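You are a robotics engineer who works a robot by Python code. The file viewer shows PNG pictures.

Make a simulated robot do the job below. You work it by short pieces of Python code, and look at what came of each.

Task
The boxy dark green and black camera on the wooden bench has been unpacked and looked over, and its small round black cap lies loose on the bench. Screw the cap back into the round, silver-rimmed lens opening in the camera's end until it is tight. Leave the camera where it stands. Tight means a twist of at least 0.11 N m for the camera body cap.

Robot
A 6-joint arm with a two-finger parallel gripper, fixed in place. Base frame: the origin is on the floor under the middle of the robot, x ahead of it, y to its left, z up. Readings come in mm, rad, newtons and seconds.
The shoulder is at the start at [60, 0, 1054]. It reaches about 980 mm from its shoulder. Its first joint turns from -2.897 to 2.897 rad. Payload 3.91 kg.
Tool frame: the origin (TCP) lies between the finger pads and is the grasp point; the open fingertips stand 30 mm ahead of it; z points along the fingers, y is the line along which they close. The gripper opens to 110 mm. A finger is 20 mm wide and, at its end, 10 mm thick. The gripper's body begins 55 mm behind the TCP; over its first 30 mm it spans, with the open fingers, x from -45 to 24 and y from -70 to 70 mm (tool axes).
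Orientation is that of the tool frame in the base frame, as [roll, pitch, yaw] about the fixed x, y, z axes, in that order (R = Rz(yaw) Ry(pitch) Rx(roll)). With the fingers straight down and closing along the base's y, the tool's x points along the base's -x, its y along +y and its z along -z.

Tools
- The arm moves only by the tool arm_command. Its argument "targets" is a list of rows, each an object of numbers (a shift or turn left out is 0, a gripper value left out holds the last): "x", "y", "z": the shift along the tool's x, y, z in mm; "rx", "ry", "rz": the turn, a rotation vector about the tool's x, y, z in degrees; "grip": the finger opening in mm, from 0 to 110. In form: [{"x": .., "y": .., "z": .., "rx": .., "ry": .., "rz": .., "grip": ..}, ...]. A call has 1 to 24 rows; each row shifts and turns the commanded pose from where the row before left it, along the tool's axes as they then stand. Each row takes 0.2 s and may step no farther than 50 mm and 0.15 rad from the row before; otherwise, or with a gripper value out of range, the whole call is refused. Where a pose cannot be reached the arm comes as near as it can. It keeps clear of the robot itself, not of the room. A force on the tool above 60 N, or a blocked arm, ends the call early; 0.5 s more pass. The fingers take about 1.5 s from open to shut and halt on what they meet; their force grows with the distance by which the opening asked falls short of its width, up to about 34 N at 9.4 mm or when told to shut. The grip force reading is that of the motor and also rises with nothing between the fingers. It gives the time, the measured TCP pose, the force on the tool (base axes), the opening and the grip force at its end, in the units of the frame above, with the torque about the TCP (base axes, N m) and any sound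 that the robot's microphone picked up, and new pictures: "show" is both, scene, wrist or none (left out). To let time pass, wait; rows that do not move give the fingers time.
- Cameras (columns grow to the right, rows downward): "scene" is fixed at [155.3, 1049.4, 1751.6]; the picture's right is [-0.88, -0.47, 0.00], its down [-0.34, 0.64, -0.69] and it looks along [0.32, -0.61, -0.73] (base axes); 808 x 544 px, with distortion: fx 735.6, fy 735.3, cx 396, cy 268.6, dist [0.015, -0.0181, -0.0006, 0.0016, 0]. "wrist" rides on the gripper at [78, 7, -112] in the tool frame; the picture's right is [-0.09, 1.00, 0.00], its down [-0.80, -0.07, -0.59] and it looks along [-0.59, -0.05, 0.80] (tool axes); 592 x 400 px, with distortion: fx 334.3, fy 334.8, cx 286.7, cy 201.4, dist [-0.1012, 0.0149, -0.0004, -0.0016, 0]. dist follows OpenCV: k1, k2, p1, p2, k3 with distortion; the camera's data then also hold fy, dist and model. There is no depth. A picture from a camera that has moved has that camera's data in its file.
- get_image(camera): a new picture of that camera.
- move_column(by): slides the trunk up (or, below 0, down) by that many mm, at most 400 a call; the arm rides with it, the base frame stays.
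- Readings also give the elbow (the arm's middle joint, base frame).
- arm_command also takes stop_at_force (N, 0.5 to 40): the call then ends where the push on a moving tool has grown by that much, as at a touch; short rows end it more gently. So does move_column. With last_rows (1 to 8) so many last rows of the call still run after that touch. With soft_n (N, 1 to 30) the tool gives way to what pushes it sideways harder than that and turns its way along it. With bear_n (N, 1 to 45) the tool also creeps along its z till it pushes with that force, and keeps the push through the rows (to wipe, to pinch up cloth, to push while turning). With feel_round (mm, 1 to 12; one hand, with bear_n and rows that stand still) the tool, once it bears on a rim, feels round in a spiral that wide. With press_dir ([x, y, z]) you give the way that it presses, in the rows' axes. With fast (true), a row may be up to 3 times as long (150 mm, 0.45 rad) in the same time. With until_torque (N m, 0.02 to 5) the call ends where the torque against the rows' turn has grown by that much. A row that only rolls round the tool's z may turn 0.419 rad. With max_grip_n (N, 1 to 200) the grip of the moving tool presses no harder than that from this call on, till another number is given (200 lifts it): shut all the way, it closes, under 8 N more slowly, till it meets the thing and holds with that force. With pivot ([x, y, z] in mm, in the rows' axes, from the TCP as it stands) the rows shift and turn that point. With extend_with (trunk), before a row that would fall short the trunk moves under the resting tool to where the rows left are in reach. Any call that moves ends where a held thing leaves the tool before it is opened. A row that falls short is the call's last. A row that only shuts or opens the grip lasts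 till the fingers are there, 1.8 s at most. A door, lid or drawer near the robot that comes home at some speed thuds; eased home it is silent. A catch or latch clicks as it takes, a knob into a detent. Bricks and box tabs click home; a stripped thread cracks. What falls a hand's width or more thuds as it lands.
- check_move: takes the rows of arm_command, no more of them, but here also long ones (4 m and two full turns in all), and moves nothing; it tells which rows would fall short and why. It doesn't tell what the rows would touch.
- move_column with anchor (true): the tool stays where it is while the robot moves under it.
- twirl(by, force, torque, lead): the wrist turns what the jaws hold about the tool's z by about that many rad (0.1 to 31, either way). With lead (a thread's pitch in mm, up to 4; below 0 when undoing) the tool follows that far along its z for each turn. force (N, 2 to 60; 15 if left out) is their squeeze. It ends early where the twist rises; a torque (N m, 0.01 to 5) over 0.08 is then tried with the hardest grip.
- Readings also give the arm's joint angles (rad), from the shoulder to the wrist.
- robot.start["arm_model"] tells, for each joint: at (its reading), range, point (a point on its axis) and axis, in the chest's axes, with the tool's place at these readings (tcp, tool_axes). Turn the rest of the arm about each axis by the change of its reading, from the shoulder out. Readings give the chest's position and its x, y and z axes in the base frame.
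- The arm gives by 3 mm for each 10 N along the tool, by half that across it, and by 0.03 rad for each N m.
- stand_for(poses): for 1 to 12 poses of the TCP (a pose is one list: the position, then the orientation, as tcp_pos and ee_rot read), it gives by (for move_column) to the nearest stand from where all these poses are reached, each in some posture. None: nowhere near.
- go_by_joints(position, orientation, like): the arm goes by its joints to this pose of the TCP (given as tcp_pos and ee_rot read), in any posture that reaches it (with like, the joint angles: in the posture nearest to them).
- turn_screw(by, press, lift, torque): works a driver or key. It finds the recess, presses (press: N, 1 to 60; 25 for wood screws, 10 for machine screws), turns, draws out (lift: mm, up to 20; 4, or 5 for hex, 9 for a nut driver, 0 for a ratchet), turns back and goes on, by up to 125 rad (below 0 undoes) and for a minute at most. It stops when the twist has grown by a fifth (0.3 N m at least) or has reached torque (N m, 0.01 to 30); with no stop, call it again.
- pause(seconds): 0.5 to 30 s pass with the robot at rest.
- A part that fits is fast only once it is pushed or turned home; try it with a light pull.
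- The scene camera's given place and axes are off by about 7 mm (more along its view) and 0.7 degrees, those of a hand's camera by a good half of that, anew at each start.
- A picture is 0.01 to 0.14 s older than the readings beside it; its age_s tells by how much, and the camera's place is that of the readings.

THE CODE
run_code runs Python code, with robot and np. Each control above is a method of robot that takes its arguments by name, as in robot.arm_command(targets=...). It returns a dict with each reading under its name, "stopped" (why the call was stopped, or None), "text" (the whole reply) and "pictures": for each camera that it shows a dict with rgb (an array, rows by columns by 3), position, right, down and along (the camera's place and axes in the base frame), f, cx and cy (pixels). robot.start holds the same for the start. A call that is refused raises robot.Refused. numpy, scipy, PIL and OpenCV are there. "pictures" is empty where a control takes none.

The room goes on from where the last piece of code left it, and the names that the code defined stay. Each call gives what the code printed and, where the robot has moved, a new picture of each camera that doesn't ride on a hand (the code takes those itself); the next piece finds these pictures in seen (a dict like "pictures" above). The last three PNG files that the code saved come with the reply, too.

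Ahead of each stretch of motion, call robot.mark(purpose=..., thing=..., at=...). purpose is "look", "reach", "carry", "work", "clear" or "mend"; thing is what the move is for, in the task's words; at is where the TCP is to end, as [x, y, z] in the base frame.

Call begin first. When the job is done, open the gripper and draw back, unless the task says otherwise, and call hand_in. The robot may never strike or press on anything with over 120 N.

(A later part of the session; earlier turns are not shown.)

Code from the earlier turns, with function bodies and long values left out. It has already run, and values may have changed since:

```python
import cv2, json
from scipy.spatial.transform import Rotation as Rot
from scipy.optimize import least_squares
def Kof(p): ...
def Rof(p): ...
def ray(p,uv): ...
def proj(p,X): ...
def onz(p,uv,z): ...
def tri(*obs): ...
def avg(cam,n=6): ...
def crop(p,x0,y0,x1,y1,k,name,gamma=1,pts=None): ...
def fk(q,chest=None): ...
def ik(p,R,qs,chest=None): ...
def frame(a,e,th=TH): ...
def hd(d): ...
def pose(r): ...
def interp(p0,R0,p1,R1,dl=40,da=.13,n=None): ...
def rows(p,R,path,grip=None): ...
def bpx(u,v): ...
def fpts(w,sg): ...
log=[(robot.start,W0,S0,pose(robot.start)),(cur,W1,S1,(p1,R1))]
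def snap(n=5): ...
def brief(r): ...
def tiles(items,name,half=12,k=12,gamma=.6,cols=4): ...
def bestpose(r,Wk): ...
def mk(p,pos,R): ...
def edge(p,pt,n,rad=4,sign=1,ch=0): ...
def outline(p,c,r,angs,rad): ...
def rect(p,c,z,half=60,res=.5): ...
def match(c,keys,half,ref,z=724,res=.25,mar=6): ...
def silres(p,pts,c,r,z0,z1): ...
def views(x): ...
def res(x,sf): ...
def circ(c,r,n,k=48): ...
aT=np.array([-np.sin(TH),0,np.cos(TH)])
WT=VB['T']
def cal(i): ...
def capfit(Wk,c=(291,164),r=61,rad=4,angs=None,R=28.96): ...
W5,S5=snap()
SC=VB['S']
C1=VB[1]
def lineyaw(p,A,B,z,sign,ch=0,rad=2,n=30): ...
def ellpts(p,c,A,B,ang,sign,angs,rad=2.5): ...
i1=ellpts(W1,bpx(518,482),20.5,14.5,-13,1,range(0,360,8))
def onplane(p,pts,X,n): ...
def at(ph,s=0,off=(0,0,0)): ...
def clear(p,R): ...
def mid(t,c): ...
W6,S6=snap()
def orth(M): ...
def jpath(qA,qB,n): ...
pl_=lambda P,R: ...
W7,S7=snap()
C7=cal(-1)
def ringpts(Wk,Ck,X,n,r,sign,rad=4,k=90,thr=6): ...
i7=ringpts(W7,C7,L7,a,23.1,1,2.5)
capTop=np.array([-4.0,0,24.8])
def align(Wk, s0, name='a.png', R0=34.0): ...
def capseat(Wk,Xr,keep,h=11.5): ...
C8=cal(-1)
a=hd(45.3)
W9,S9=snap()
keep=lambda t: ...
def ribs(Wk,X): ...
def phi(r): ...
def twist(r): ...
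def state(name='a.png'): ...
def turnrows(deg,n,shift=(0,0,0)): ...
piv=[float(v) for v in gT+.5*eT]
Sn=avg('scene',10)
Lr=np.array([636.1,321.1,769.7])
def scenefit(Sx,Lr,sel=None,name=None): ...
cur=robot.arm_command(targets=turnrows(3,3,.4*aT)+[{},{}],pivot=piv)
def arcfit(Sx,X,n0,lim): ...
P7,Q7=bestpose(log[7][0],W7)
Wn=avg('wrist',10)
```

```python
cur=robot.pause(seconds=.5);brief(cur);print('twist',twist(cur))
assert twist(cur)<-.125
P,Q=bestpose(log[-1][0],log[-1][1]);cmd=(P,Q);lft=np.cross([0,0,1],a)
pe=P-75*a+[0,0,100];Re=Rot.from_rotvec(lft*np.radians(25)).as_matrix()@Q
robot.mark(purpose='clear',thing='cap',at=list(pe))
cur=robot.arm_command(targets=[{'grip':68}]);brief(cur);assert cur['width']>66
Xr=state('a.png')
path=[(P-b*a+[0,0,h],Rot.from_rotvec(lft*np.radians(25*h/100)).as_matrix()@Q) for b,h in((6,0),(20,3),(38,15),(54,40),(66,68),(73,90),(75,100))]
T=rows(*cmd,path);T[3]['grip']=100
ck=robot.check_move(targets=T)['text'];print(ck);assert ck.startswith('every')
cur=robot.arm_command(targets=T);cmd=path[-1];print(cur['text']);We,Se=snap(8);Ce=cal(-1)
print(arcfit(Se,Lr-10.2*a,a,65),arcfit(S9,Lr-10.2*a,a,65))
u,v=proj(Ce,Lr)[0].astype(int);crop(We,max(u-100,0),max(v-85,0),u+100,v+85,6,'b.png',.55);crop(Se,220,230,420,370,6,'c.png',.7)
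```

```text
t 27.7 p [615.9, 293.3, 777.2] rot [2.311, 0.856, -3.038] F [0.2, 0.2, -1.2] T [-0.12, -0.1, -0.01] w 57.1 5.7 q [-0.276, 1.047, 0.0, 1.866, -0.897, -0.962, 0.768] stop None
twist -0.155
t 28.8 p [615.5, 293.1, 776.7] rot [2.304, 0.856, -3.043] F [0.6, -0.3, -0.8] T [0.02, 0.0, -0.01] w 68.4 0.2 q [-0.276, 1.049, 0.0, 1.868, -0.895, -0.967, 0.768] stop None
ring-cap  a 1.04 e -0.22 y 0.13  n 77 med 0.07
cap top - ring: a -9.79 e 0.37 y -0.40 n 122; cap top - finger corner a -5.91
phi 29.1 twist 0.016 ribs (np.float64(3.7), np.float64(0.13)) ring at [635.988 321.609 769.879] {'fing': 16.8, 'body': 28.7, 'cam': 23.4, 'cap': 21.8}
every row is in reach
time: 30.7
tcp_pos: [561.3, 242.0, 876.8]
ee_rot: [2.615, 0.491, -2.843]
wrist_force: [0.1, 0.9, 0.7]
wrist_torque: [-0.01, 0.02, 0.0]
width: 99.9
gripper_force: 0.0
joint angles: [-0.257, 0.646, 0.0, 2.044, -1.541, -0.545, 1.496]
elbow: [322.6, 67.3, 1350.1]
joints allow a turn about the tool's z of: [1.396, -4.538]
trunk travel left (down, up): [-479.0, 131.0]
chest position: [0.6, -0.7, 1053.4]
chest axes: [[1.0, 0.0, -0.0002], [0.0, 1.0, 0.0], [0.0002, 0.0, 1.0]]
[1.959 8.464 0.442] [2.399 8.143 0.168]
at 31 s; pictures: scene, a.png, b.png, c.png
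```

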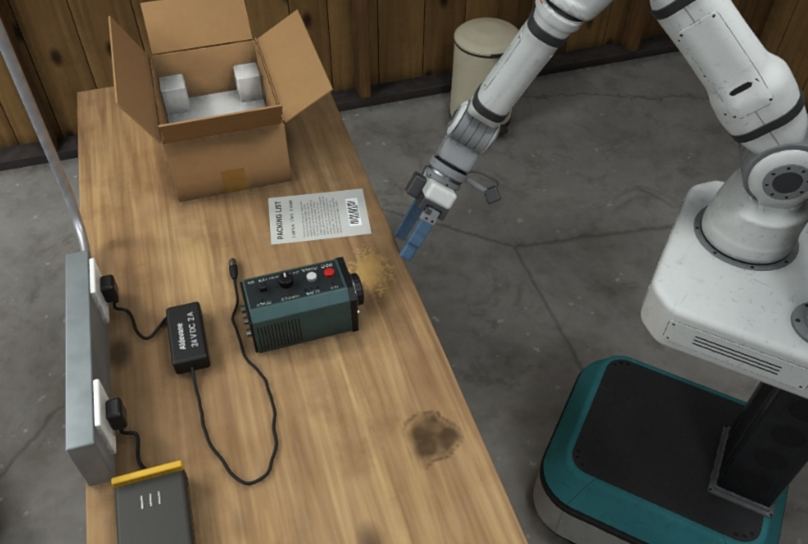

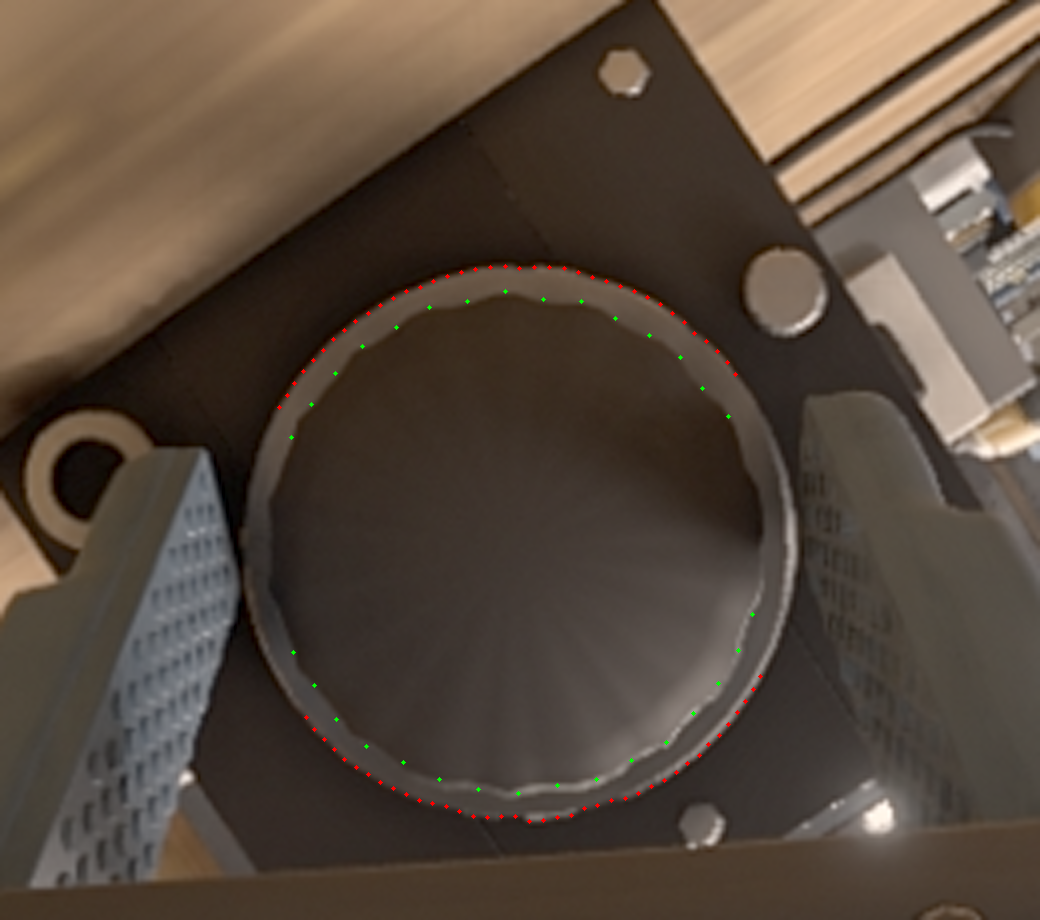

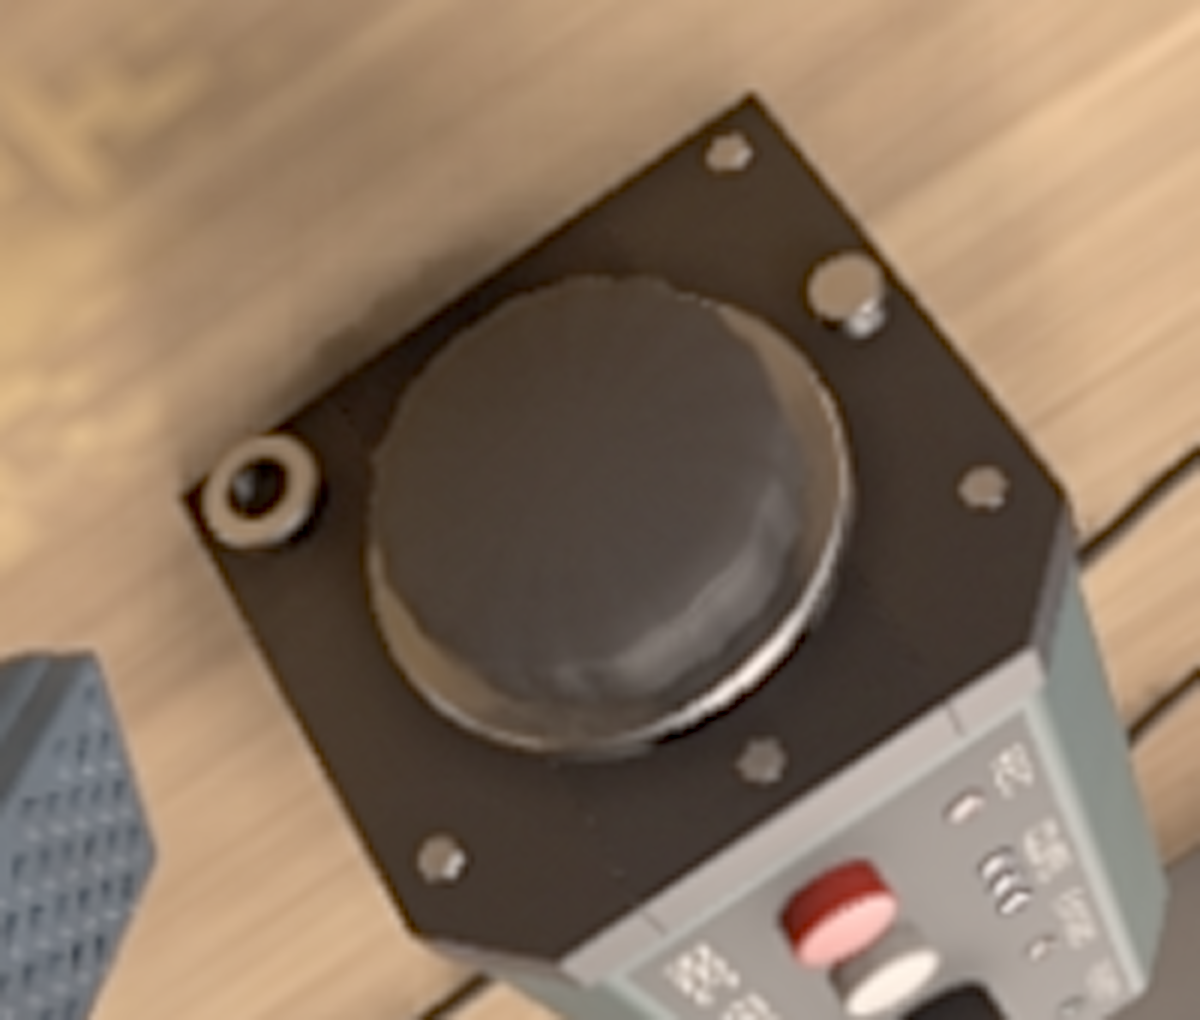

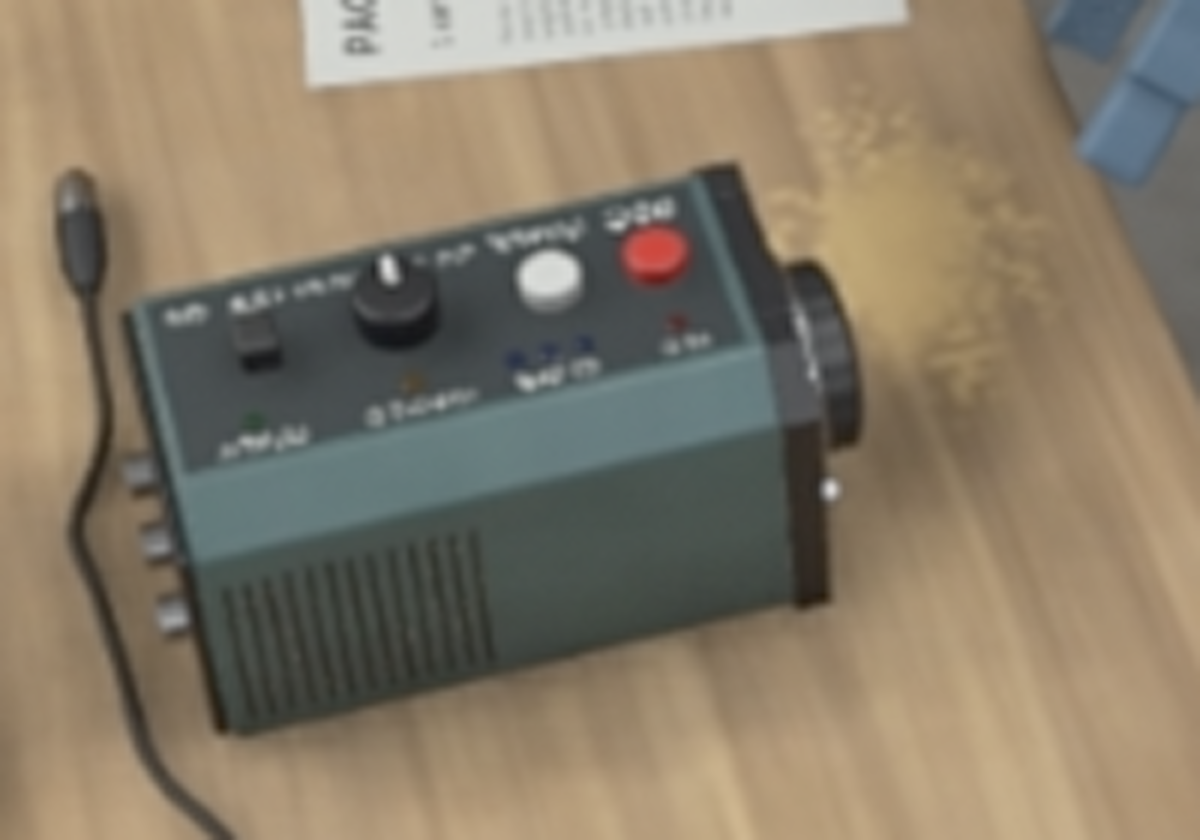

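```python
x0_,y0_=max(u-100,0),max(v-85,0)
o=ringpts(We,Ce,Lr,a,34.6,-1,3,120,5);d=onplane(Ce,o,Lr,a)-Lr;o=o[(d[:,2]>-15)&(d[:,2]<12)]
s=least_squares(lambda X:np.r_[np.linalg.norm(onplane(Ce,o,X,a)-X,axis=1)-34.6,5*((X-Lr)@a)],Lr,loss='soft_l1',f_scale=.3);Le=s.x;print(Le-Lr,len(o),s.fun.std())
oc=ringpts(We,Ce,Le-10*a,a,28.96,-1,3,180,1.5);d=onplane(Ce,oc,Le-10*a,a)-Le;oc=oc[d[:,2]<-20]
s=least_squares(lambda h:np.linalg.norm(onplane(Ce,oc,Le-h[0]*a,a)-(Le-h[0]*a),axis=1)-28.96,[10.],loss='soft_l1',f_scale=.3);print('cap face over ring',s.x,len(oc),s.fun.std())
crop(We,x0_+45,y0_+30,x0_+160,y0_+140,9,'a.png',.45,[proj(Ce,circ(Le,34.6,a)),proj(Ce,circ(Le,28.96,a)),proj(Ce,circ(Le-10.3*a,28.96,a))])
```

```text
[-0.144  0.102 -0.848] 30 0.1150619769090785
cap face over ring [12.576] 49 0.3178534353879988
at 31 s; pictures: a.png
```

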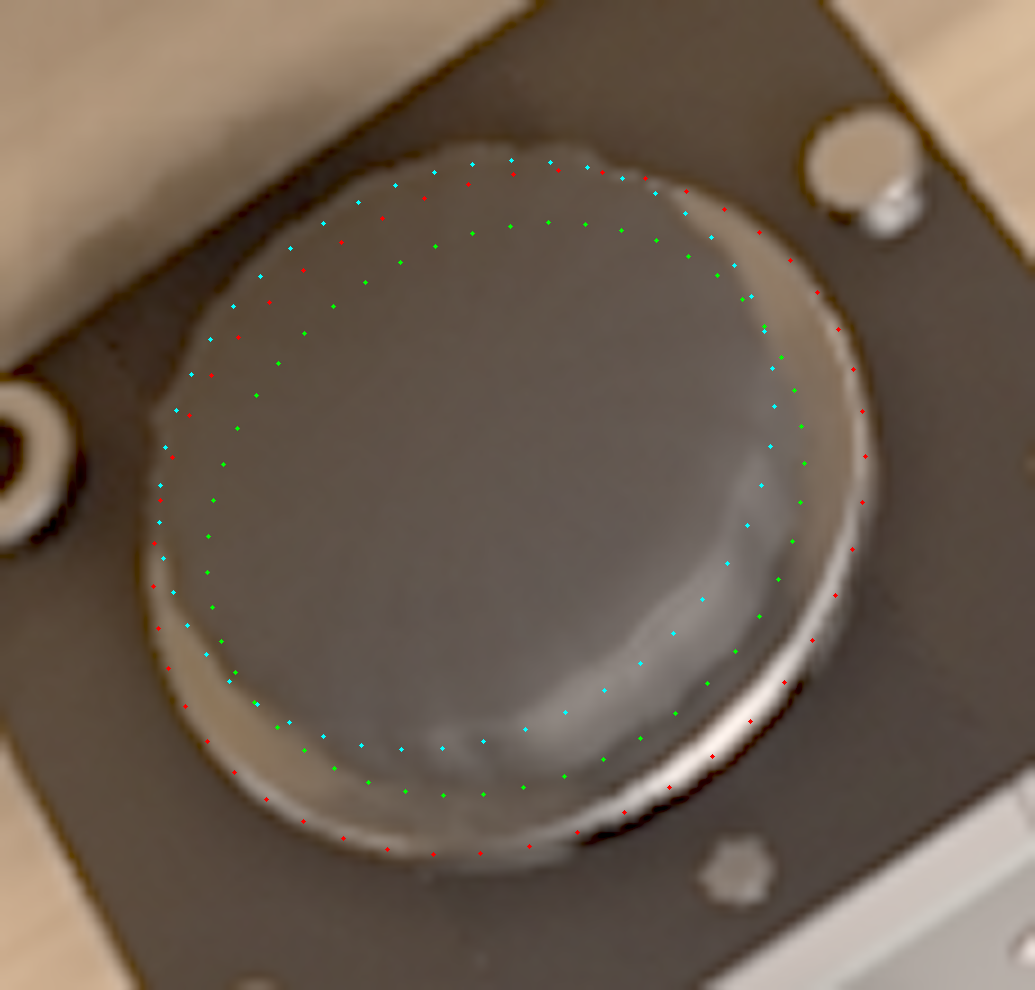

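```python
Wl=log[-2][1];Cl=cal(-2);C9=cal([i for i,l in enumerate(log) if l[1] is W9][0])
px=lambda x0,y0,k:(lambda u,v:(x0+(u+.5)/k-.5,y0+(v+.5)/k-.5))
p7=px(190,0,6);p8=px(160,30,4);pE=px(x0_,y0_,6)
obs={'W1':(C1,{'A':bpx(810,256),'btn':bpx(832,393),'B':bpx(851,606),'C':bpx(525,743),'D':bpx(205,696),'con':bpx(260,345),'c1':(324.5,174.8),'c2':bpx(195,322)}),
'W7':(C7,{'A':p7(1085,295),'btn':p7(910,515),'C':p7(344,619),'D':p7(141,294),'c1':p7(1180,297)}),
'W8':(C8,{'A':p8(949,488),'btn':p8(797,686),'D':p8(140,478),'con':p8(451,113),'c1':p8(1031,487),'c2':p8(442,0)}),
'Wl':(Cl,{'A':p8(624,72),'btn':p8(785,291),'C':p8(701,825),'con':p8(93,480)}),
'We':(Ce,{'A':pE(728,151),'btn':pE(845,287),'B':pE(983,486),'C':pE(761,759),'D':pE(440,859),'con':pE(260,488),'c1':pE(753,91),'c2':pE(179,494)})}
items=[(C,uv) for C,d in obs.values() for uv in d.values()]
tiles(items,'a.png',half=12,k=6,cols=8)
def bodyR(yaw): return np.array([hd(yaw),hd(yaw+90),[0,0,1]]).T
init={'W1':(np.array([632.6,322.,769.5]),44.3),'W7':(np.array([632.6,322.,769.5]),44.3),'W8':(Lr,45.3),'Wl':(Lr,45.3),'We':(Lr,45.3)}
B0={k:mk(C,bodyR(init[k][1]).T@(C['position']-init[k][0]),bodyR(init[k][1]).T@Rof(C)) for k,(C,d) in obs.items()}
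names=['A','btn','B','C','D','con','c1','c2'];ks=list(obs);ex=np.array([1.,0,0])
X0=[tri(*[(B0[k],obs[k][1][n]) for k in ks if n in obs[k][1]])[0] for n in names]
ol=ringpts(Wl,WT,capTop+1*aT,aT,28.96,1,2.5,180,3);dl=onplane(Cl,ol,Lr-10*a,a)-Lr;ol=ol[dl[:,2]<8]
def vw(x): return {k:mk(B0[k],B0[k]['position']+x[6*i:6*i+3],Rot.from_rotvec(x[6*i+3:6*i+6]/1000).as_matrix()@Rof(B0[k])) for i,k in enumerate(ks)}
def f(x):
    v=vw(x);o=[];Xs=x[30:54].reshape(-1,3);ri,h,rc=x[54:57]
    for i,k in enumerate(ks):
        o+=[x[6*i:6*i+3]/3,x[6*i+3:6*i+6]/3]
        for n,uv in obs[k][1].items(): o.append((proj(v[k],Xs[names.index(n)])[0]-uv)/.35)
    o.append((Xs[[2,3,4],0]-Xs[0,0])/.3)
    for k,p_ in (('W1',i1),('W7',i7)): o.append((np.linalg.norm(onplane(v[k],p_,0*ex,ex),axis=1)-ri)/.6)
    for k,p_ in (('We',oc),('Wl',ol)): o.append((np.linalg.norm(onplane(v[k],p_,-h*ex,ex)+h*ex,axis=1)-rc)/.8)
    return np.concatenate(o)
s=least_squares(f,np.r_[np.zeros(30),np.ravel(X0),23,10.3,29],loss='soft_l1',f_scale=2);print(s.cost,s.x[54:],np.sqrt(np.diag(np.linalg.inv(s.jac.T@s.jac)))[54:]);print(dict(zip(names,s.x[30:54].reshape(-1,3))));print(s.x[:30].reshape(5,6))
v=vw(s.x);h=s.x[55]
crop(We,x0_+45,y0_+30,x0_+160,y0_+140,9,'b.png',.45,[proj(v['We'],circ(0*ex,34,ex)),proj(v['We'],circ(0*ex,s.x[56],ex)),proj(v['We'],circ(-h*ex,s.x[56],ex))])
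crop(Se,335,258,385,322,14,'c.png',.5)
```

```text
15.813657000562596 [23.223 11.844 28.603] [0.135 0.436 0.231]
{'A': array([  4.881,  44.013, -42.126]), 'btn': array([ 0.875, 44.875, -7.953]), 'B': array([ 4.906, 44.127, 27.837]), 'C': array([ 4.905, -0.031, 43.072]), 'D': array([  4.841, -43.907,  28.277]), 'con': array([  0.678, -40.015, -37.133]), 'c1': array([  5.855,  52.744, -49.719]), 'c2': array([  4.95 , -52.14 , -49.142])}
[[ 0.801  0.438  1.455  0.053 -0.191  0.927]
 [ 0.018 -0.036 -0.088  0.405 -0.143 -0.023]
 [ 0.335  0.656 -0.569 -0.881  0.083 -0.103]
 [ 0.983 -0.465 -0.075 -0.108  0.466 -0.195]
 [ 1.258 -0.234  0.764  0.521 -0.211 -0.699]]
at 31 s; pictures: a.png, b.png, c.png
```

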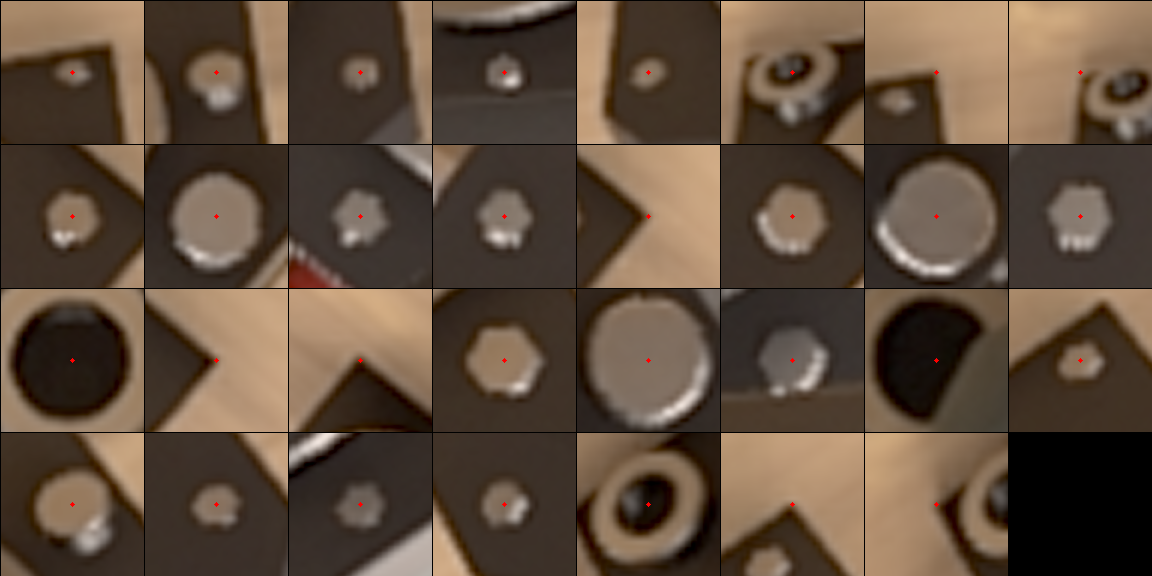

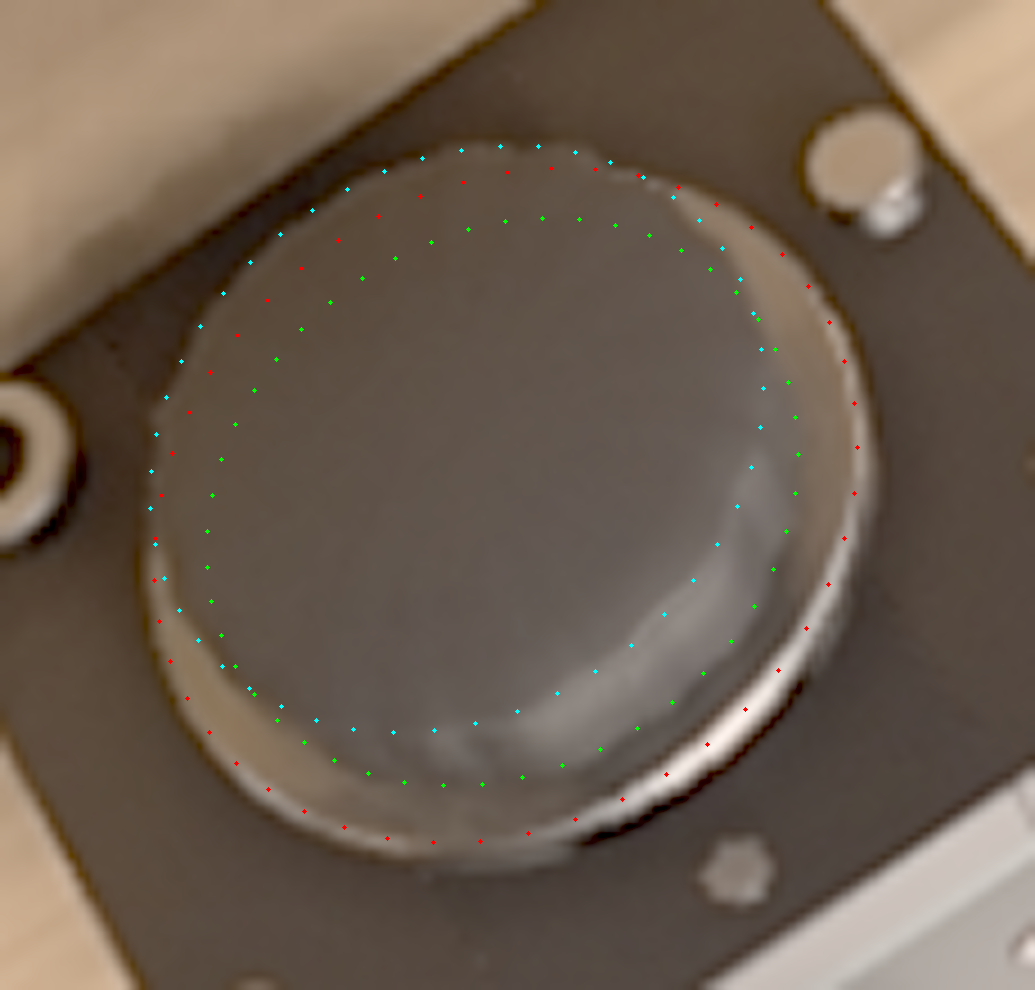

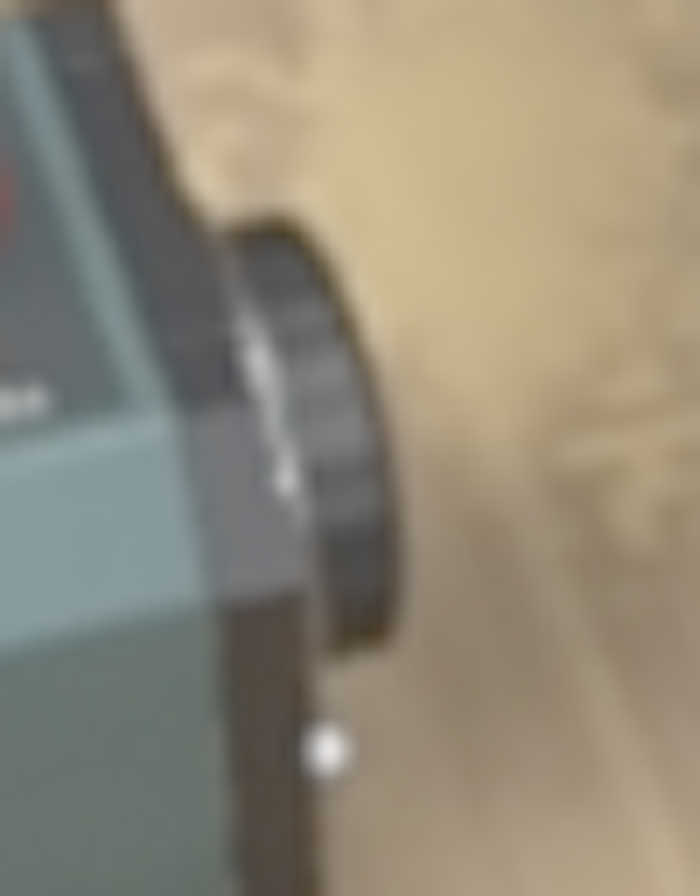

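Request:
hand_in()

```text
Handed in.
```

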